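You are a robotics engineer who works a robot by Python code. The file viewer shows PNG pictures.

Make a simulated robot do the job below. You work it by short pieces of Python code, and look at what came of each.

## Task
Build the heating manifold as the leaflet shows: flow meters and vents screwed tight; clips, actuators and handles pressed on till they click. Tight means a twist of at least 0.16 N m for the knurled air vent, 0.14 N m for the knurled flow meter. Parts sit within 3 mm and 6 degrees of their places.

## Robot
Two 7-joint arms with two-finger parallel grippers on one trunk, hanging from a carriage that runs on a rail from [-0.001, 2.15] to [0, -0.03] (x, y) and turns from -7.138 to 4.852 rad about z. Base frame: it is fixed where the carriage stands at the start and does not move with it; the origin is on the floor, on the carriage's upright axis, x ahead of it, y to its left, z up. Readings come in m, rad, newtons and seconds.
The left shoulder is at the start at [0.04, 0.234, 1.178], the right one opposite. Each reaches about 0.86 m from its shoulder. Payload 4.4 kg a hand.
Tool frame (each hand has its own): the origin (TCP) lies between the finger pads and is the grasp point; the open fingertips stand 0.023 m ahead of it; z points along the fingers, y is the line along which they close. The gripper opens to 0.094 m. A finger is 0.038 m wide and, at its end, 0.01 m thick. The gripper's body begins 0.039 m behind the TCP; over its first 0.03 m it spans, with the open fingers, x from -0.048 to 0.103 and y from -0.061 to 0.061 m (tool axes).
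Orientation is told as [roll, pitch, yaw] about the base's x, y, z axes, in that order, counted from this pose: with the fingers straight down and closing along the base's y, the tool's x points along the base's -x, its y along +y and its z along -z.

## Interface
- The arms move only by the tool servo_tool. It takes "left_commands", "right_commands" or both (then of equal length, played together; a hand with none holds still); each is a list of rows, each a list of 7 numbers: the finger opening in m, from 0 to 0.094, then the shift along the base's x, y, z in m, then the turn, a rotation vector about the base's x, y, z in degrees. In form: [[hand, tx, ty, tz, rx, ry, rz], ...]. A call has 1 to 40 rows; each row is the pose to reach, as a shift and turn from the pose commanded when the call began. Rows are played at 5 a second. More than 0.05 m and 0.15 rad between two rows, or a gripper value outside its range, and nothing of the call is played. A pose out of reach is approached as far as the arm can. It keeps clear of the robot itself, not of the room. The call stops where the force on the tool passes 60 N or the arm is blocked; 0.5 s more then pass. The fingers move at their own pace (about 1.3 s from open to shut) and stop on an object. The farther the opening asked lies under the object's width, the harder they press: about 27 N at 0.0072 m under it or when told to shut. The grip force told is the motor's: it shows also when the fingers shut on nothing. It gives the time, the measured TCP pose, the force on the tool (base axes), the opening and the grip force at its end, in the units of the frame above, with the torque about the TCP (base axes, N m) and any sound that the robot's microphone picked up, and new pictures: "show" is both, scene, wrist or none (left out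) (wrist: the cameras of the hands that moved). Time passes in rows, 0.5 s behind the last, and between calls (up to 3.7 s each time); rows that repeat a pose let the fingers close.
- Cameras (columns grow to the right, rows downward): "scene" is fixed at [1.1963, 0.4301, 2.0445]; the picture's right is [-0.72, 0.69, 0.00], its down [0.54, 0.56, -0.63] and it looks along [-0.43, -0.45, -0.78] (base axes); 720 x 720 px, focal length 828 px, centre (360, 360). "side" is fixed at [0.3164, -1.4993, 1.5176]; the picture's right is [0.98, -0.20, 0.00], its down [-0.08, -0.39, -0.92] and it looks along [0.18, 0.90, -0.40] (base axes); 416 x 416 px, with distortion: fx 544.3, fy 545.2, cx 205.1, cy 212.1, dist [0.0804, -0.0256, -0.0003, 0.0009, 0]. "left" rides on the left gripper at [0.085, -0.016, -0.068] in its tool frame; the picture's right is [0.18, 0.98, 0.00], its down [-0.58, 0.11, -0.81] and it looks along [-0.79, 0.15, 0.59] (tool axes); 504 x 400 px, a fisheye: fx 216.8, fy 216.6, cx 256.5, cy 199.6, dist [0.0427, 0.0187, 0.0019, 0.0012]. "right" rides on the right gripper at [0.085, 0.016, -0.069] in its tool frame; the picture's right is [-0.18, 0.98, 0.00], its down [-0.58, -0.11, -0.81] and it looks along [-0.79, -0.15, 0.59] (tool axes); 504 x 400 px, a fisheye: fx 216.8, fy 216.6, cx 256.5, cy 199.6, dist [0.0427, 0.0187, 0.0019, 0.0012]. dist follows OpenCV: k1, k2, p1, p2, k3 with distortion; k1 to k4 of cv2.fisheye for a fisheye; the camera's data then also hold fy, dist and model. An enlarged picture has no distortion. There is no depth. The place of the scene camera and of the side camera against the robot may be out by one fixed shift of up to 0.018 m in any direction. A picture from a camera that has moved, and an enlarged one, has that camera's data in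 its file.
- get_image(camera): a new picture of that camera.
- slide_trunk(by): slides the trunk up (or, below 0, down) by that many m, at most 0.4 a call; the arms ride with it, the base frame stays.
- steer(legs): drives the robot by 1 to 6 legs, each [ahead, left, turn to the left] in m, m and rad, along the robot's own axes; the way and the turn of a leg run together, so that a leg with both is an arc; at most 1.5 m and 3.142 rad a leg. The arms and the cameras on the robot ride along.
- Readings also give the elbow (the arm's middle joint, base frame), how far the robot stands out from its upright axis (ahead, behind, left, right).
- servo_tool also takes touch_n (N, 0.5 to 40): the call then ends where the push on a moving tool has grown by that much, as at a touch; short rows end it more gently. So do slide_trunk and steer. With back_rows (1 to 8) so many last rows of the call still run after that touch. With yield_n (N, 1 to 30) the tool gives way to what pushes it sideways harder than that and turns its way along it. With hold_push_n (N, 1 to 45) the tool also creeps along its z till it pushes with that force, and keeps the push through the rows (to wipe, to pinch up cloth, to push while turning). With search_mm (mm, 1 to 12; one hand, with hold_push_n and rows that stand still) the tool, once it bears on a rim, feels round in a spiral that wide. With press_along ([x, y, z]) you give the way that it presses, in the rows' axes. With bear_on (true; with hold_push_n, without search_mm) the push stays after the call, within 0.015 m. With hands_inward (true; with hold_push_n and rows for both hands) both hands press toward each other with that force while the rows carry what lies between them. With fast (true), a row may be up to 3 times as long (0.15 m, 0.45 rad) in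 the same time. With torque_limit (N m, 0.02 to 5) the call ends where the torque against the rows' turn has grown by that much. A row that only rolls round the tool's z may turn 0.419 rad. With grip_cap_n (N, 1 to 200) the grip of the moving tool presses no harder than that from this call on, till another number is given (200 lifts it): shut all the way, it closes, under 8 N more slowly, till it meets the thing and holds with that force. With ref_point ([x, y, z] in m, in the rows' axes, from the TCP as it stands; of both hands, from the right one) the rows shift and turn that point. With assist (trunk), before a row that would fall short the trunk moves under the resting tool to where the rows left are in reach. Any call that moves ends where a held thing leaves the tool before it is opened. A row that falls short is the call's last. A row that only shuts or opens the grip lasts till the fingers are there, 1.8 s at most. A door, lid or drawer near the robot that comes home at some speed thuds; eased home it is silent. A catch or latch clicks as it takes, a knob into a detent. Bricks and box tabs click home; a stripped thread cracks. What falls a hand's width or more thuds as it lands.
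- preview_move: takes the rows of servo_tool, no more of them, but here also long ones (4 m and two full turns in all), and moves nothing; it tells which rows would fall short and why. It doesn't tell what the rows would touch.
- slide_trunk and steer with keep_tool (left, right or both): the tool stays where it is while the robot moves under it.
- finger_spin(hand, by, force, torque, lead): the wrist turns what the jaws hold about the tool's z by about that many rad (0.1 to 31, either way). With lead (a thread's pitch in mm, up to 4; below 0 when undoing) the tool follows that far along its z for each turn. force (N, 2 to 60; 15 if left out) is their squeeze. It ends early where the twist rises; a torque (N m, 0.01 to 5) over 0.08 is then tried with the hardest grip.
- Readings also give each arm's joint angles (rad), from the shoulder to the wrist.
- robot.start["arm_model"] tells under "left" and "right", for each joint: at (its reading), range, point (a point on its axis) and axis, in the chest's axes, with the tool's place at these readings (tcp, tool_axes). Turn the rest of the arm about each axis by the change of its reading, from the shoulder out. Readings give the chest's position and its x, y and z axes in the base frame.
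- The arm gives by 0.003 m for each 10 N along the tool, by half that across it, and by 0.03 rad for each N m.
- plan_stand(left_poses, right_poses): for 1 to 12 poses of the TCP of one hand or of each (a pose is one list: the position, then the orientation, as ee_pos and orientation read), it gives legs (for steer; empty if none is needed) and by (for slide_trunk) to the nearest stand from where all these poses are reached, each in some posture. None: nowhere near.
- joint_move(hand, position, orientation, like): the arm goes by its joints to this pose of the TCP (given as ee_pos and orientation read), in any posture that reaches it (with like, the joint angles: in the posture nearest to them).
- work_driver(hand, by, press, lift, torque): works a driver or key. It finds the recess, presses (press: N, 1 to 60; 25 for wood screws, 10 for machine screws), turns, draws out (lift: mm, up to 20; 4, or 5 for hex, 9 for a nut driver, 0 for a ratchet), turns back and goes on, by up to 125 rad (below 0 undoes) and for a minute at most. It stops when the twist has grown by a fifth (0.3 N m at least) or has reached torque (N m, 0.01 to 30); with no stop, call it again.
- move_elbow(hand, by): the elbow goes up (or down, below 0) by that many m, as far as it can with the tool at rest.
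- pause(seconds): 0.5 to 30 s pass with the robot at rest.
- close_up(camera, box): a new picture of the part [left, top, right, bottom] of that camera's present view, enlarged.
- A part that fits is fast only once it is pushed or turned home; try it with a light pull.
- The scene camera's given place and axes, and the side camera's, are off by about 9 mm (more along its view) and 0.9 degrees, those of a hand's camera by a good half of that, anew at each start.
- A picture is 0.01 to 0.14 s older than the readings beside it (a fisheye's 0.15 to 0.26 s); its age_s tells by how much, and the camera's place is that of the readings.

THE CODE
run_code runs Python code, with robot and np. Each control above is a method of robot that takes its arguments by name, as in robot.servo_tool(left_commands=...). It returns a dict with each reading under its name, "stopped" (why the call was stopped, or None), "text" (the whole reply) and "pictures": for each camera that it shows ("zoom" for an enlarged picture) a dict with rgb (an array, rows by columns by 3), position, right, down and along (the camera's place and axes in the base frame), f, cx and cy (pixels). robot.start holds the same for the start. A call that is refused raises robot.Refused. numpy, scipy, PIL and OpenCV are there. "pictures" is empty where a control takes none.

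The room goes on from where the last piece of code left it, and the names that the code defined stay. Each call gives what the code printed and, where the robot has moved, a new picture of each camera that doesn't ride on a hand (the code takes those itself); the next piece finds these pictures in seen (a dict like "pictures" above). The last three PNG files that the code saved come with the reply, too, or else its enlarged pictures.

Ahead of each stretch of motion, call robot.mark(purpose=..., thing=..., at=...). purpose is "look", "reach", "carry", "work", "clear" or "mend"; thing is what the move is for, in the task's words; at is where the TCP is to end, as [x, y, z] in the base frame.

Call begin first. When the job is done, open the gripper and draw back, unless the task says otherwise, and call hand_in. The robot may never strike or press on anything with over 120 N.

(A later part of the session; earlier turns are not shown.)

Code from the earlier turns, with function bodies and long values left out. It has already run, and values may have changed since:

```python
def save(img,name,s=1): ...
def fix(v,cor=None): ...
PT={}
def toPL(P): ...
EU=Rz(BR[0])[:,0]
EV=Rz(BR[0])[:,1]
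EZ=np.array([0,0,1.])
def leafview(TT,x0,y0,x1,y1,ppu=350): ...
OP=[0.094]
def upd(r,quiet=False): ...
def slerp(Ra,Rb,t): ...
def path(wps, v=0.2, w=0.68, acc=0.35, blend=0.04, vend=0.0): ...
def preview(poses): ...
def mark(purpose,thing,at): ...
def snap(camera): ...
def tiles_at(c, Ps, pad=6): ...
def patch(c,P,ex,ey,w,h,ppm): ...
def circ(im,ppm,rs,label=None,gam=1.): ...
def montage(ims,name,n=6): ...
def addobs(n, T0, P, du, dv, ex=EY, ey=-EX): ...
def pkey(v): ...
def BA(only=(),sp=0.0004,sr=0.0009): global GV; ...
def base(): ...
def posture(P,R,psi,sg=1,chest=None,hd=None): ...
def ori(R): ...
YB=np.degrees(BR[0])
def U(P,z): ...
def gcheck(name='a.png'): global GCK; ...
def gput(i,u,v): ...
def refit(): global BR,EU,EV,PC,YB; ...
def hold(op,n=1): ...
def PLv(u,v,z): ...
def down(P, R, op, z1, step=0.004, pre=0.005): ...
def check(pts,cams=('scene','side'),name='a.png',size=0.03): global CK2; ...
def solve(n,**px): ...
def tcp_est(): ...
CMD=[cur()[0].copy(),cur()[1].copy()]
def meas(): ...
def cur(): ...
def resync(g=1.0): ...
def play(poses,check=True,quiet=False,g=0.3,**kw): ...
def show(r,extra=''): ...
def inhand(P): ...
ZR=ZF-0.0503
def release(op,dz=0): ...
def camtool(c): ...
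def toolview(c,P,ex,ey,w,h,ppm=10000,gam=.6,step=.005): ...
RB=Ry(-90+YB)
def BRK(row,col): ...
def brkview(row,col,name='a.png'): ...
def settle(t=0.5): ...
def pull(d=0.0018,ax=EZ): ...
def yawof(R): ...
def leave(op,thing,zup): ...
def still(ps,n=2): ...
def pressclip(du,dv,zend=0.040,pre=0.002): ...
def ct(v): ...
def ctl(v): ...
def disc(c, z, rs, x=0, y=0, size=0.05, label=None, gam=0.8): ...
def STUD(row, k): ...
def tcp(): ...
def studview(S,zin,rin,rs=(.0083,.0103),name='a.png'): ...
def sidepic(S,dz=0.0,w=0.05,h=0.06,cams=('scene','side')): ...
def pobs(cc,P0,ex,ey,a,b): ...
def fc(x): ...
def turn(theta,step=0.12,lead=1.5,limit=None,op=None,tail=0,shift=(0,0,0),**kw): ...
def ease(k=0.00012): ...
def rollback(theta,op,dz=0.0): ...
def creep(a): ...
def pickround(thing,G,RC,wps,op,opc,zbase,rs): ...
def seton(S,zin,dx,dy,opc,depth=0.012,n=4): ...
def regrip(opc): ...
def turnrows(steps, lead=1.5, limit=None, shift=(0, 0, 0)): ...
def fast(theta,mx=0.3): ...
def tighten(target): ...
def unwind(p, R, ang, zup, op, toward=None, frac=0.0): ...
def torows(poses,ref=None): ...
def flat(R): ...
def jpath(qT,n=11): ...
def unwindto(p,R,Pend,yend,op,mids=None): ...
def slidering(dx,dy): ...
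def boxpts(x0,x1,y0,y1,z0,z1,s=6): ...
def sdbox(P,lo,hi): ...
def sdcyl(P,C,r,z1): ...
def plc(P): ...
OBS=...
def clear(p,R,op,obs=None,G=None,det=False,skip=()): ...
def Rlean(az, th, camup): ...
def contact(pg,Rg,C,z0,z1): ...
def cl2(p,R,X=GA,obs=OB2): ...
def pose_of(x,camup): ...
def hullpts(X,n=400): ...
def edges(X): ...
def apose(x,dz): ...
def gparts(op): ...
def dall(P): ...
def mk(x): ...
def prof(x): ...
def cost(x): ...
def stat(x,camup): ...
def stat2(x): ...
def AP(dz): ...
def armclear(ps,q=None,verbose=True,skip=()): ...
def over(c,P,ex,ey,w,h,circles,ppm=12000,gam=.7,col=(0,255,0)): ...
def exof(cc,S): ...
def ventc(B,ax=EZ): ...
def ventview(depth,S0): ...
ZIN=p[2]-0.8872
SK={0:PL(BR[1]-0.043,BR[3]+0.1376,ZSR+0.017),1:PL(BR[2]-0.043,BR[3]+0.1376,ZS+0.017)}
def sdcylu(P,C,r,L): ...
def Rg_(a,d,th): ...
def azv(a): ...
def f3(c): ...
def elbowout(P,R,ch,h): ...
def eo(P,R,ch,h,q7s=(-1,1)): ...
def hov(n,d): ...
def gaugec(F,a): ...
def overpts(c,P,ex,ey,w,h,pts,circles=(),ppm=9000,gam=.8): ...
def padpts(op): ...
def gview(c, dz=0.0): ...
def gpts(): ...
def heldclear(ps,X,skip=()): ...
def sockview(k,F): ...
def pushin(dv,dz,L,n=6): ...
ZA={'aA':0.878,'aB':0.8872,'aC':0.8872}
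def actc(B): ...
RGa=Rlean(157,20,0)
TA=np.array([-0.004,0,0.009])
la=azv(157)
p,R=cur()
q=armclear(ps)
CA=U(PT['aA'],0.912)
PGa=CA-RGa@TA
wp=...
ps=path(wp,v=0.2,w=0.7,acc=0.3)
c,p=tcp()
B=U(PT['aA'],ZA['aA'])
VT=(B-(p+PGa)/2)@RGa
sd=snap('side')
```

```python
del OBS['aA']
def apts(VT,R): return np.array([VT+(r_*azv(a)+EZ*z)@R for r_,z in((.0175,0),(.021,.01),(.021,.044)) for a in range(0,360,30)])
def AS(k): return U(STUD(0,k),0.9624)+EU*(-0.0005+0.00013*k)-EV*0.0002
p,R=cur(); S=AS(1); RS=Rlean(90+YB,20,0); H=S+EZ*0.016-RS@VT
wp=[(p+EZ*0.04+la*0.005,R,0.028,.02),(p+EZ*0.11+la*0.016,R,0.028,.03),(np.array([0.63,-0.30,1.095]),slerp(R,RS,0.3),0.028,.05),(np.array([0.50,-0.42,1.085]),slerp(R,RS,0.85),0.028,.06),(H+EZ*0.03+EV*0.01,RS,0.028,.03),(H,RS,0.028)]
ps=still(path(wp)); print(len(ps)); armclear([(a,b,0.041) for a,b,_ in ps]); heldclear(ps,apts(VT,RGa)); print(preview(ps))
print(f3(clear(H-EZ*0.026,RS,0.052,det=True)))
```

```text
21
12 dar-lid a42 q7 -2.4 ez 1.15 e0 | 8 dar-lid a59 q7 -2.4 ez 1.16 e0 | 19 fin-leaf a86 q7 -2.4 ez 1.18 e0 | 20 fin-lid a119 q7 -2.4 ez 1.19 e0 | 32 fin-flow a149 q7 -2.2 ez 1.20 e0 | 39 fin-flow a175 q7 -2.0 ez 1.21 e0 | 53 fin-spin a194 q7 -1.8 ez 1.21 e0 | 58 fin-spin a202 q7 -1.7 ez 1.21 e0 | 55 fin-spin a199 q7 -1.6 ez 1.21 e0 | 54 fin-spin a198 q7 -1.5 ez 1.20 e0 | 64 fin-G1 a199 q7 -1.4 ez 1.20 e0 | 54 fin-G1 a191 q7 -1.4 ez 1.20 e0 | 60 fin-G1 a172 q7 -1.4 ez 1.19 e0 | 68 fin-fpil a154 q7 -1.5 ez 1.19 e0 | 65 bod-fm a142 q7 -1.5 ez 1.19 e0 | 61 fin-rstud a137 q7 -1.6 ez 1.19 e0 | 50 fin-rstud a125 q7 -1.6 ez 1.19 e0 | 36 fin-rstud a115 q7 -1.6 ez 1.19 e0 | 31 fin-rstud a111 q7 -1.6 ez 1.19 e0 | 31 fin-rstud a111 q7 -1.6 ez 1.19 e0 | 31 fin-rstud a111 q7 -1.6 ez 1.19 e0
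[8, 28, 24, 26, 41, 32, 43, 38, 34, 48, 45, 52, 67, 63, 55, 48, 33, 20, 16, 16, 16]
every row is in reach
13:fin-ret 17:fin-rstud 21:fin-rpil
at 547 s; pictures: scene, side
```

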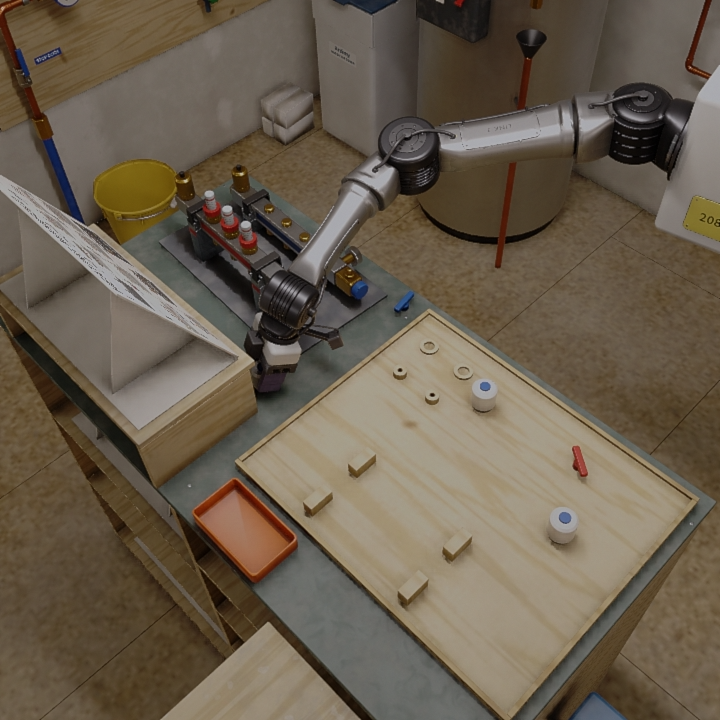

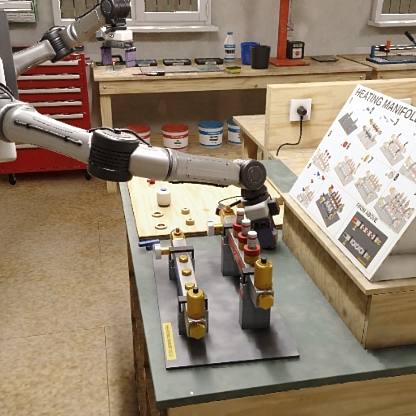

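```python
wp[0]=(p+EZ*0.04+la*0.009,R,0.028,.02); wp[1]=(p+EZ*0.11+la*0.02,R,0.028,.03)
ps=still(path(wp)); mark('carry','actuator',H-EZ*0.026)
r=play(ps)
def actview(S,VT,w=.065,h=.10):
    c,p=tcp(); sc=snap('scene'); sd=snap('side'); B=p+cur()[1]@VT; print('bottom-stud',np.round(toPL(B)*1000-toPL(S)*1000,1),'cam-tcp',np.round((camtool(c)[0]-p)*1000,1))
    Bd=U(S,B[2]); cs=actc(Bd)[:3]+[(S,.0083),(S-EZ*.0096,.0103)]; Q=S+EZ*0.018
    montage([over(c,Q,exof(c,S),EZ,w,h,cs,ppm=10000,gam=.9),over(sc,Q,exof(sc,S),EZ,w,h,cs,ppm=10000,gam=.6),over(sd,Q,exof(sd,S),EZ,w,h,cs,ppm=10000,gam=.9)],'a.png',3)
    for cc in(c,sc,sd): e=exof(cc,S); d=fix(cc)['position']-S; print('right',round(e@EU,2),round(e@EV,2),'tan',round(d[2]/np.hypot(d[0],d[1]),2))
actview(S,VT)
```

```text
t551.5 p [0.4835, -0.6007, 1.0188] o [ -0.3 -20.1 -93.1] err [ 0.1 -0.2 -0. ] [-0.1  0.3 -0. ] F [-0.4, -1.2, -0.3] M [0.01, 0.0, 0.0] op 0.0412 g 27.1 q [ 1.51  1.62 -1.59  1.28 -1.9   1.47 -1.63] elz 1.1926 | stop: 
    >> {'left_mean force': [-0.16, -0.48, -0.51], 'right_mean force': [0.31, -0.21, -1.06]}
bottom-stud [ 0.  -0.4 15.9] cam-tcp [ 0.1 -0.7 -0.2]
right -0.99 0.17 tan 0.81
right -0.85 0.53 tan 0.85
right 0.99 -0.12 tan 0.61
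at 552 s; pictures: scene, side, a.png
```

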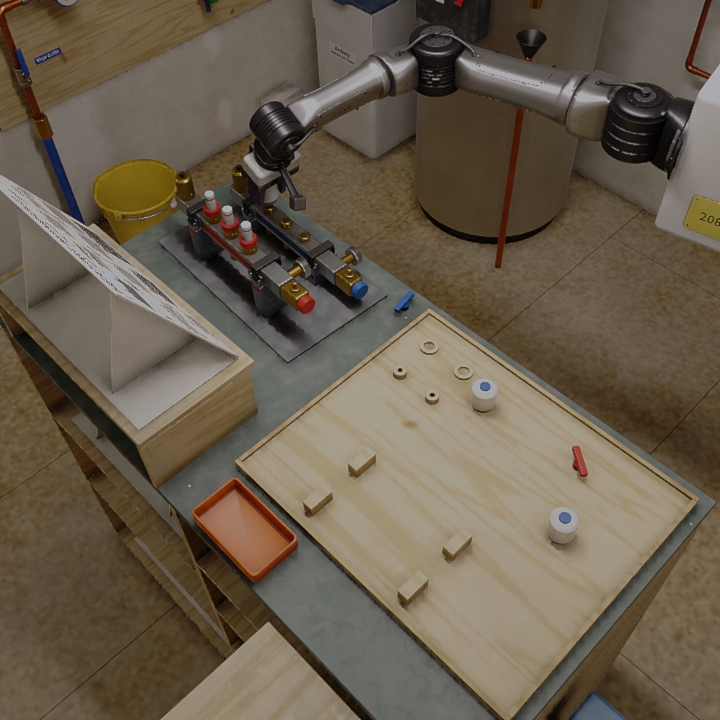

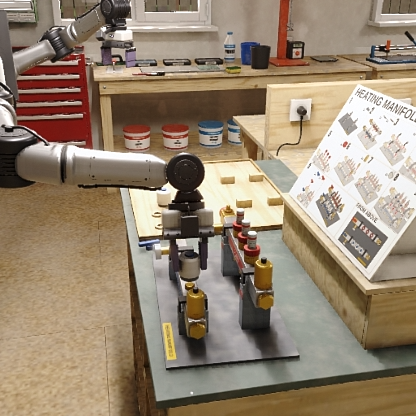

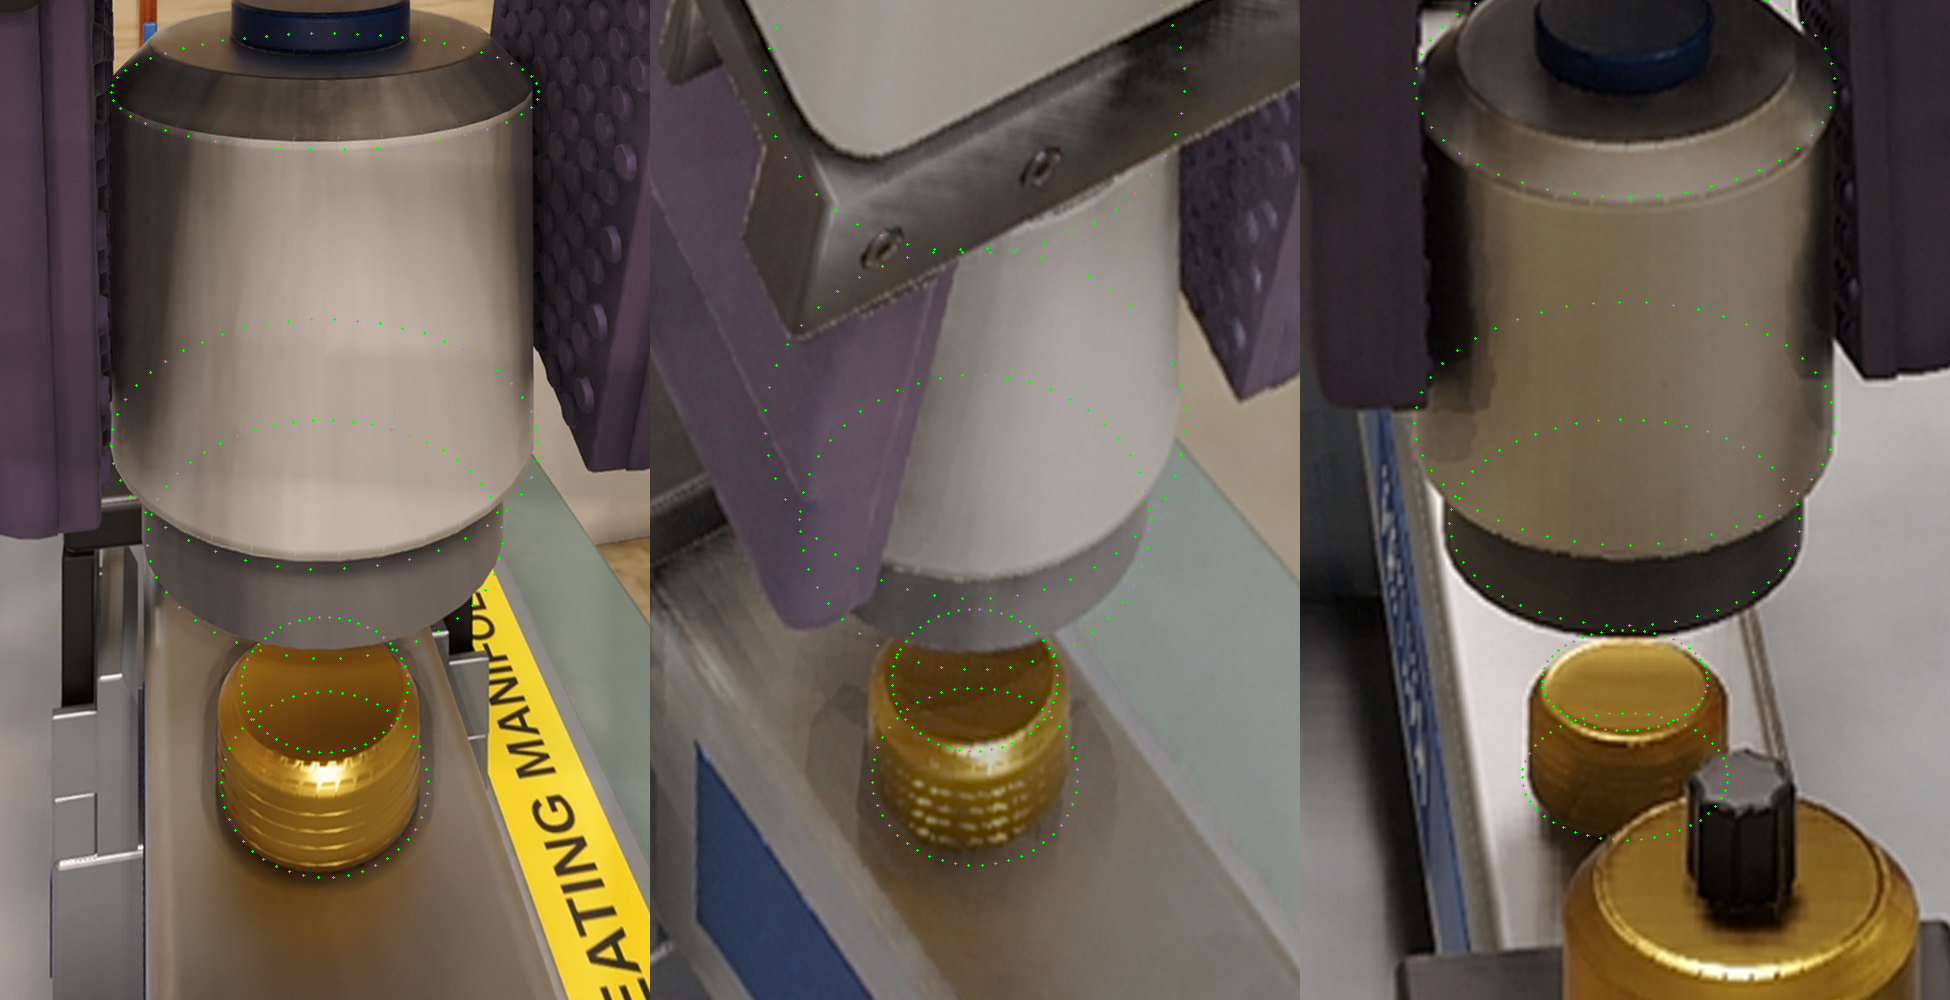

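```python
def press(S,VT,du,dv,depth=0.013,n=10):
    p,R=cur(); op=OP[0]; zb=(R@VT)[2]; P=p+EU*du/1000+EV*dv/1000
    r=play(down(P,R,op,S[2]-depth-zb,step=0.004,pre=0.002),touch_n=n); print('bottom below top %.1f'%((S[2]-meas()[0][2]-zb)*1000),r.get('heard')); return r
mark('work','actuator',cur()[0]-EZ*0.0255)
r=press(S,VT,0.4,0.3); actview(S,VT)
```

```text
t554.0 p [0.483, -0.5988, 0.9931] o [  0.  -20.1 -93.3] err [-0.8  1.5  0. ] [-0.  -0.1 -0.1] F [-1.0, -0.6, 0.2] M [0.0, -0.08, -0.07] op 0.0412 g 26.8 q [ 1.46  1.61 -1.62  1.28 -1.88  1.4  -1.6 ] elz 1.1936 | stop: stopped in row 8 (right hand): the force on the tool changed by as much as was asked; the commanded pose now l
    >> {'heard': 'snap'}
bottom below top 9.7 snap
bottom-stud [ 0.3  0.6 -9.8] cam-tcp [ 0.8 -0.3 -0.2]
right -0.98 0.18 tan 0.57
right -0.85 0.53 tan 0.85
right 0.99 -0.12 tan 0.61
at 554 s; pictures: scene, side, a.png
```

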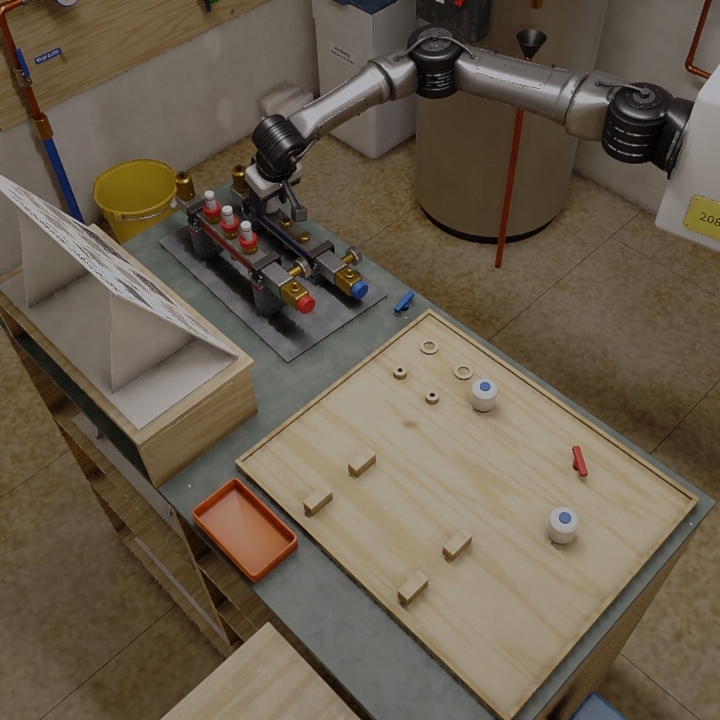

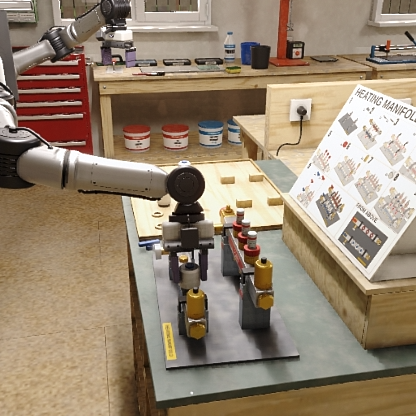

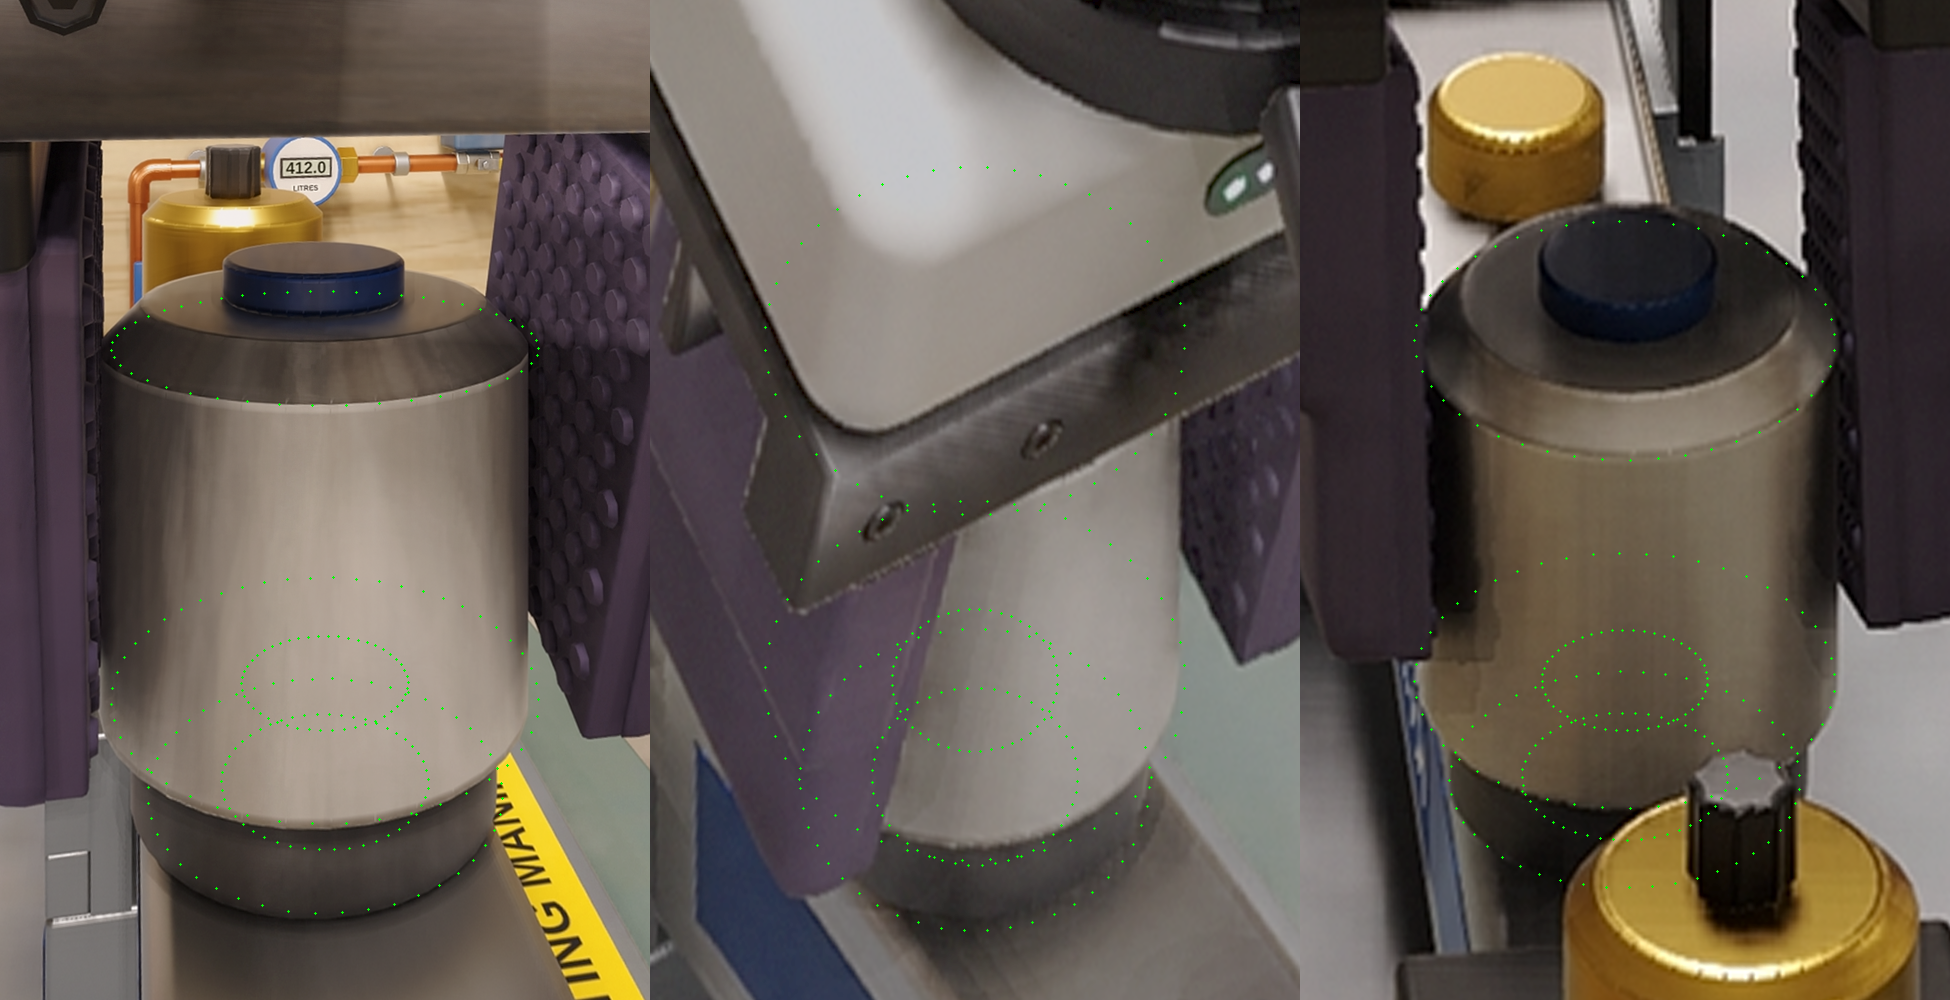

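```python
f=pull()
assert f<-2.5
p,R=cur(); mark('clear','actuator',U(p,1.06)); r=play([(p,R,0.054)],g=0,quiet=True,check=False)
OBS['A1']=lambda P:sdcyl(P,AS(1),.021,1.005)
def pickact(n,wp):
    global VT,ZIN
    Gp=U(PT[n],ZA[n]+0.0405); mark('reach','actuator',Gp)
    ps=path(wp+[(Gp+EZ*0.075,RB,0.057,.04),(Gp,RB,0.057)],v=0.22); print(len(ps),min(clear(*a) for a in ps[2:]))
    r=play(ps+[(Gp,RB,0.028)]*2,g=0.2)
    c,p=tcp(); B=U(PT[n],ZA[n]); VT=(B-p)@RB; ZIN=VT[2]; print(np.round(VT*1000,1))
    montage([disc(c,ZIN-0.0523,[.0087]),disc(c,ZIN-0.044,[.021]),disc(c,ZIN-0.010,[.021])],'a.png',3)
pickact('aB',[(U(p,1.055)+EV*0.008,R,0.054,.03),(np.array([0.495,-0.33,1.065]),RB,0.057,.08)])
```

```text
pull: F [0.54, -0.56, -3.84] moved 0.0 mm None None
20 (np.float64(9.2), 'fing', 'tray')
t561.5 p [0.5077, -0.0372, 0.9283] o [  0.1  -0.3 -93.2] err [-0.6  0.5  0.6] [-0.3 -0.  -0. ] F [0.2, 0.7, 0.2] M [0.02, 0.0, 0.0] op 0.0411 g 27.2 q [ 1.34  0.93 -1.6   1.97 -1.78  1.43 -0.27] elz 1.1442 | stop: 
    >> {'left_mean force': [0.16, -0.26, -0.2], 'right_mean force': [-0.07, 0.12, -0.12]}
[ 0.   0.4 41.2]
at 562 s; pictures: scene, side, a.png
```

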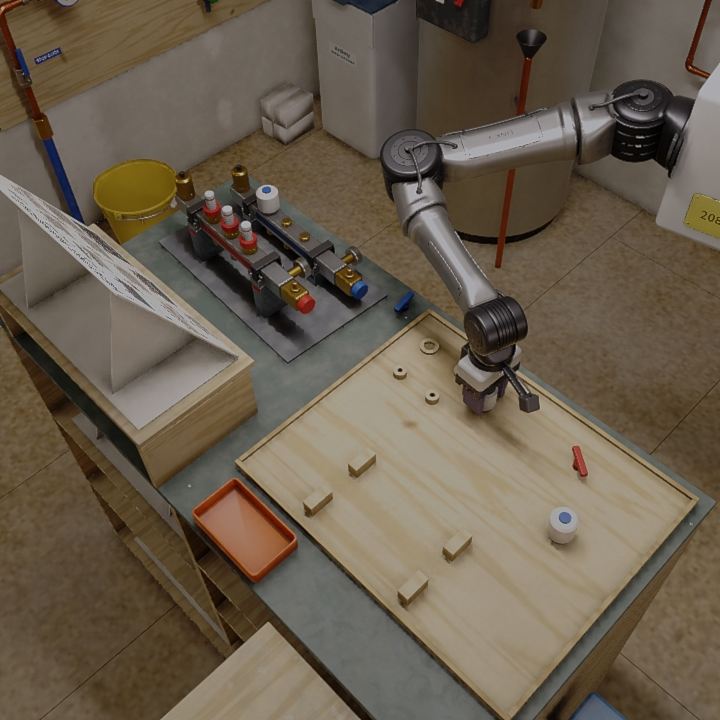

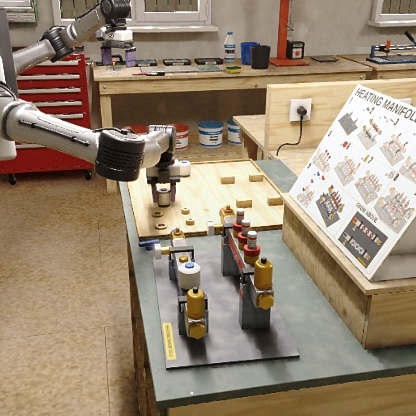

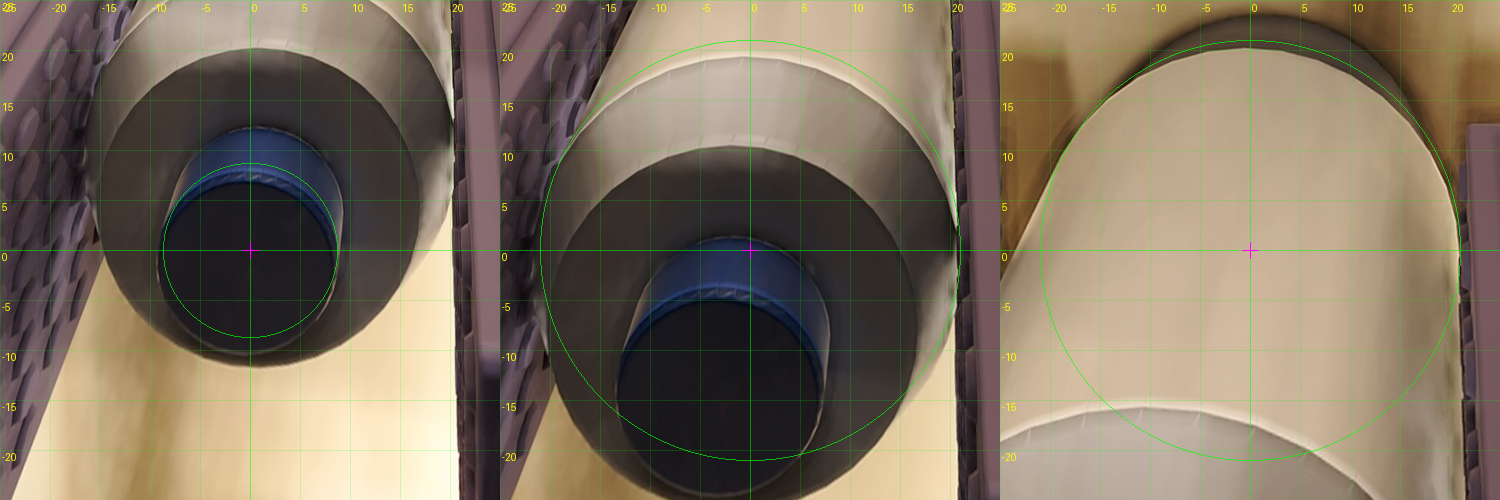

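```python
def carryact(k,mid):
    global S
    p,R=cur(); S=AS(k)+EU*0.0004+EV*0.0003; H=S+EZ*0.018-RB@VT
    wp=[(U(p,1.0),R,0.028,.05)]+[(m,RB,0.028,.08) for m in mid]+[(U(H+EV*0.004,1.068),RB,0.028,.028),(H,RB,0.028)]
    ps=still(path(wp,v=0.22)); heldclear(ps,apts(VT,RB)); print(min(clear(a,b,0.041) for a,b,_ in ps[2:]))
    hc=[min(f(p_+apts(VT,RB)@R_.T).min() for f in OBS.values()) for p_,R_,_ in ps[2:]]; assert min(hc)>0.008
    mark('carry','actuator',H-EZ*0.028); r=play(ps); actview(S,VT)
VT=np.array([-0.0003,0,0.0408]); carryact(2,[np.array([0.497,-0.28,1.068])])
```

```text
[-1, 20, 52, 76, 88, 98, 111, 87, 71, 56, 56, 54, 64, 63, 33, 16, 14, 13, 13, 13]
(np.float64(20.7), 'fing', 'A1')
t565.6 p [0.4861, -0.5522, 1.0212] o [ -0.1   0.1 -93. ] err [-0.3 -0.1  0. ] [0.1 0.1 0.1] F [-0.7, 0.0, -0.5] M [0.02, -0.01, 0.0] op 0.0411 g 26.7 q [ 1.37  1.62 -1.41  1.26 -1.55  1.53 -1.68] elz 1.1958 | stop: 
    >> {'left_mean force': [0.25, -0.25, 0.04], 'right_mean force': [0.11, 0.18, -1.08]}
bottom-stud [ 0.2 -0.3 18. ] cam-tcp [ 0.9 -0.8 -0.1]
right -0.98 0.22 tan 1.45
right -0.84 0.55 tan 0.89
right 0.99 -0.11 tan 0.57
at 566 s; pictures: scene, side, a.png
```

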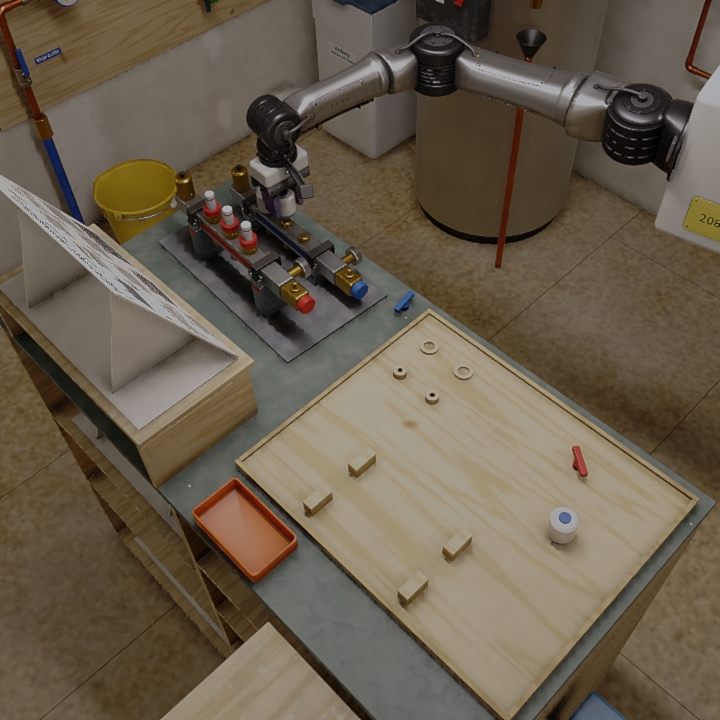

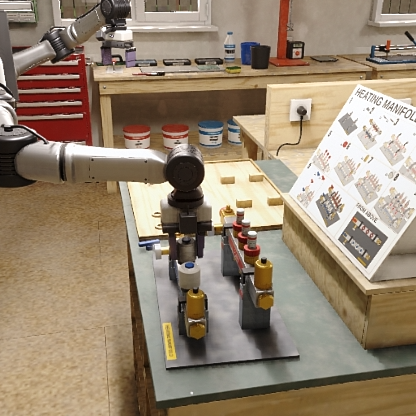

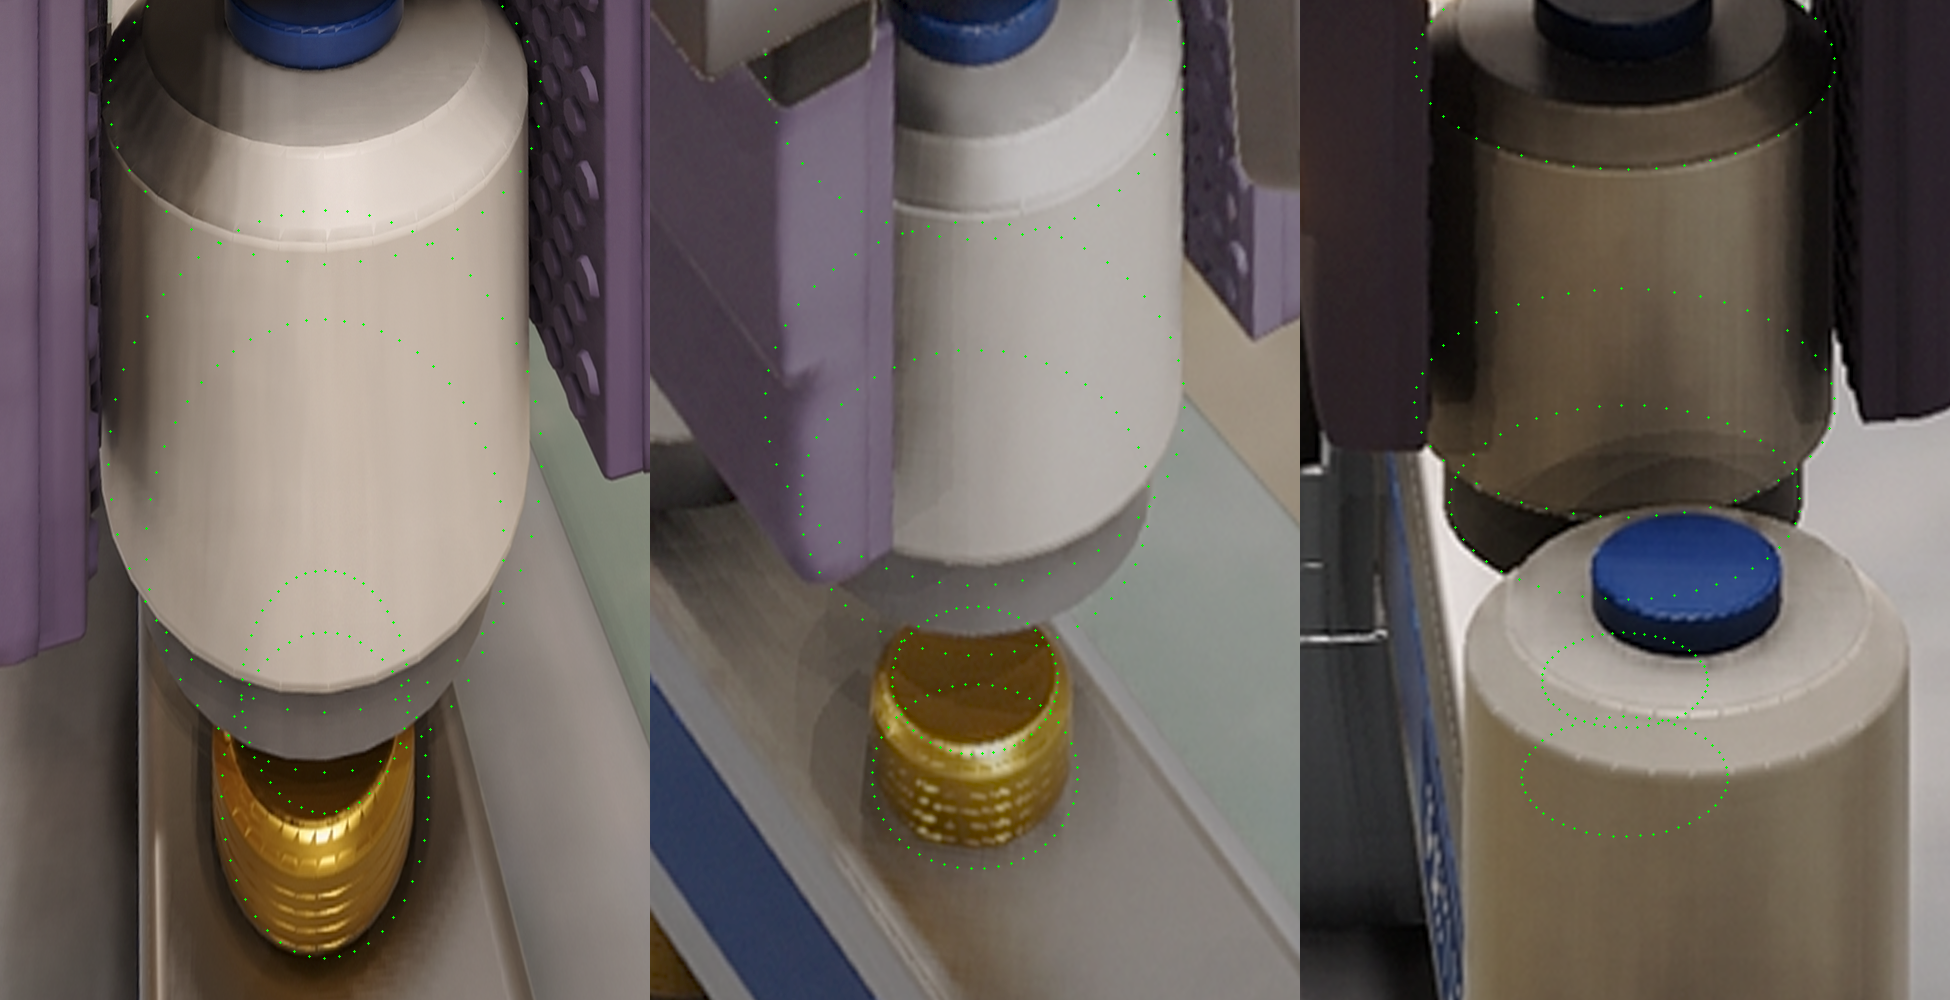

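```python
mark('work','actuator',cur()[0]-EZ*0.0275)
r=press(S,VT,0.1,0.5); assert r.get('heard')=='snap'
f=pull(); assert f<-2.5
p,R=cur(); mark('clear','actuator',U(p,1.06)); r=play([(p,R,0.054)],g=0,quiet=True,check=False)
OBS['A2']=lambda P:sdcyl(P,AS(2),.021,1.005)
pickact('aC',[(U(p,1.058),R,0.054,.03),(np.array([0.51,-0.30,1.065]),RB,0.057,.08)])
```

```text
t567.8 p [0.4878, -0.5515, 0.9935] o [  0.1   0.  -93. ] err [1.4 0.1 3.3] [-0.  -0.1  0.1] F [-3.4, 3.2, 7.1] M [-0.1, 0.07, 0.01] op 0.0411 g 26.8 q [ 1.32  1.61 -1.45  1.25 -1.52  1.45 -1.68] elz 1.1935 | stop: 
    >> {'heard': 'snap'}
bottom below top 9.7 snap
pull: F [-1.22, 0.68, 3.09] moved 0.0 mm None None
Traceback (most recent call last):
  File "code162", line 3, in <module>
    f=pull(); assert f<-2.5
                     ^^^^^^
AssertionError
at 569 s; pictures: scene, side
```

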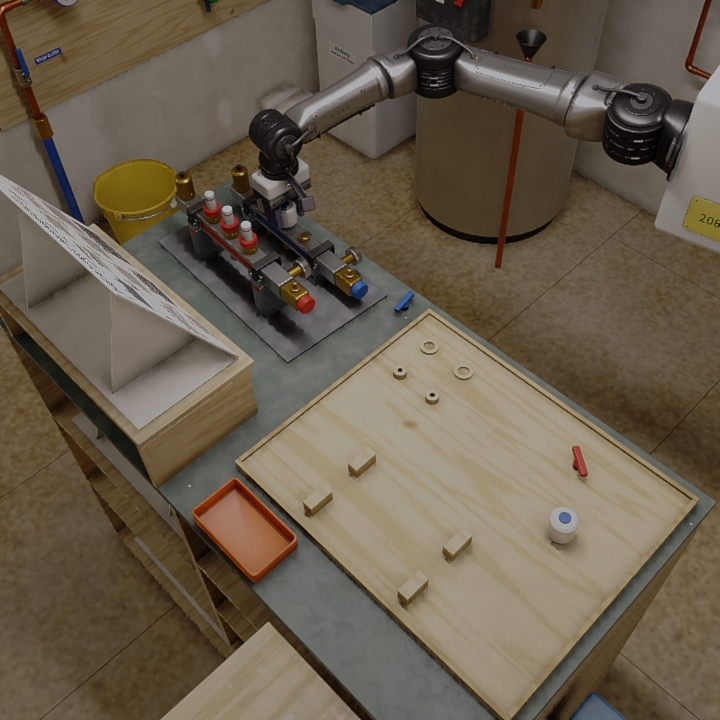

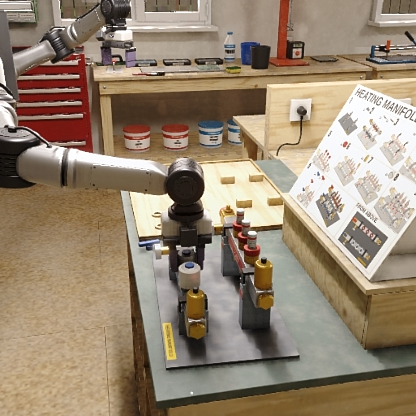

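```python
CMD[0]=CMD[0]-np.array([0.0004,0,0.001])
f=pull(0.0032); assert f<-2.5
p,R=cur(); mark('clear','actuator',U(p,1.06)); r=play([(p,R,0.054)],g=0,quiet=True,check=False); print(cur()[0],meas()[0])
OBS['A2']=lambda P:sdcyl(P,AS(2),.021,1.005)
pickact('aC',[(U(p,1.058),R,0.054,.03),(np.array([0.51,-0.30,1.065]),RB,0.057,.08)])
```

```text
pull: F [0.96, -1.38, -5.0] moved 0.0 mm None None
[ 0.48642729 -0.55158646  0.99519012] [ 0.4878 -0.5515  0.9936]
24 (np.float64(9.2), 'fing', 'tray')
t577.1 p [0.609, 0.1995, 0.9279] o [ -0.1   0.2 -93.2] err [-0.5  0.6  0.2] [ 0.2  0.1 -0.1] F [0.3, 0.6, 0.4] M [-0.02, 0.02, 0.02] op 0.0411 g 26.6 q [ 1.32  0.23 -1.46  1.2  -1.81  1.53 -0.36] elz 1.109 | stop: 
    >> {'left_mean force': [0.3, -0.25, -0.03], 'right_mean force': [0.21, 0.25, 0.05]}
[-0.1 -0.1 40.4]
at 577 s; pictures: scene, side, a.png
```

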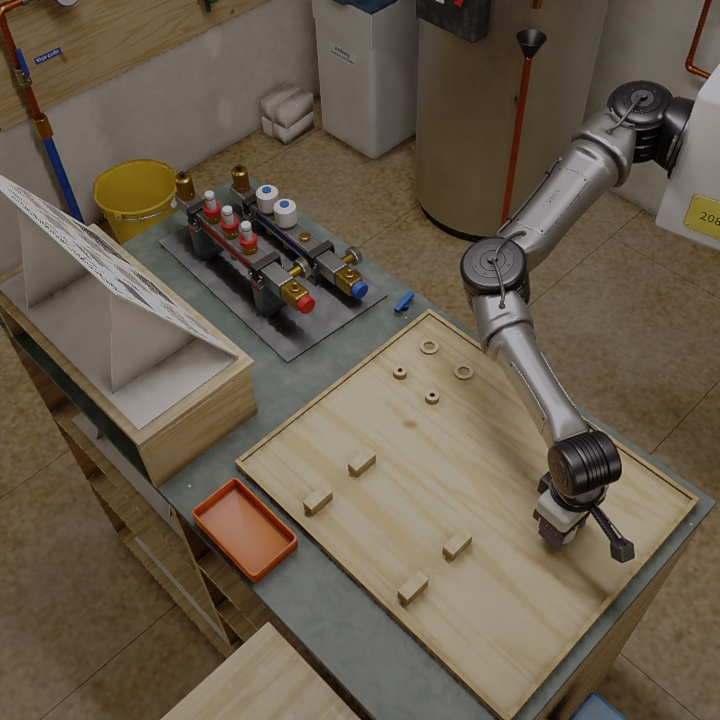

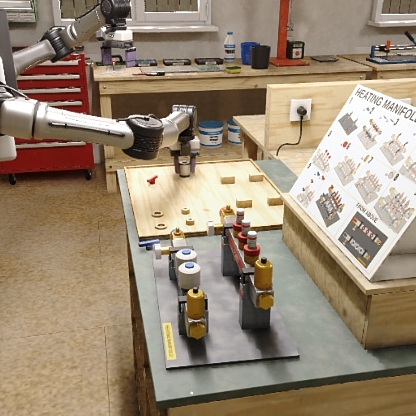

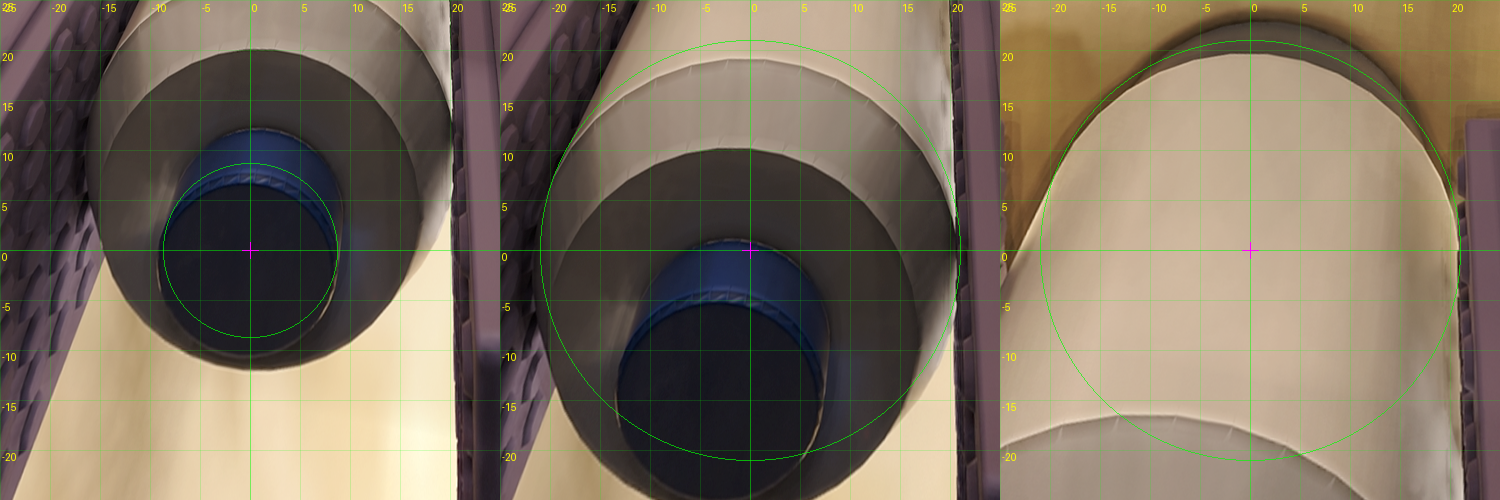

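```python
VT=np.array([-0.001,0,0.0404]); carryact(3,[np.array([0.505,-0.25,1.068])])
```

```text
[-1, 21, 54, 72, 78, 84, 91, 97, 104, 110, 111, 117, 104, 80, 62, 57, 52, 58, 35, 16, 14, 13, 13, 13]
(np.float64(21.3), 'fing', 'A2')
t582.2 p [0.49, -0.497, 1.0207] o [ -0.1   0.2 -93.2] err [ 0.4 -0.5 -0.1] [ 0.2  0.1 -0.1] F [-0.4, 0.7, 0.0] M [-0.03, 0.01, 0.0] op 0.0411 g 26.7 q [ 1.2   1.64 -1.27  1.45 -1.53  1.5  -1.51] elz 1.2056 | stop: 
    >> {'left_mean force': [-0.04, 0.02, 0.26], 'right_mean force': [0.35, -0.37, -1.65]}
bottom-stud [ 0.6 -0.3 18.2] cam-tcp [ 1.  -0.3  0.8]
right -0.97 0.22 tan 1.44
right -0.82 0.57 tan 0.92
right 0.99 -0.11 tan 0.54
at 582 s; pictures: scene, side, a.png
```

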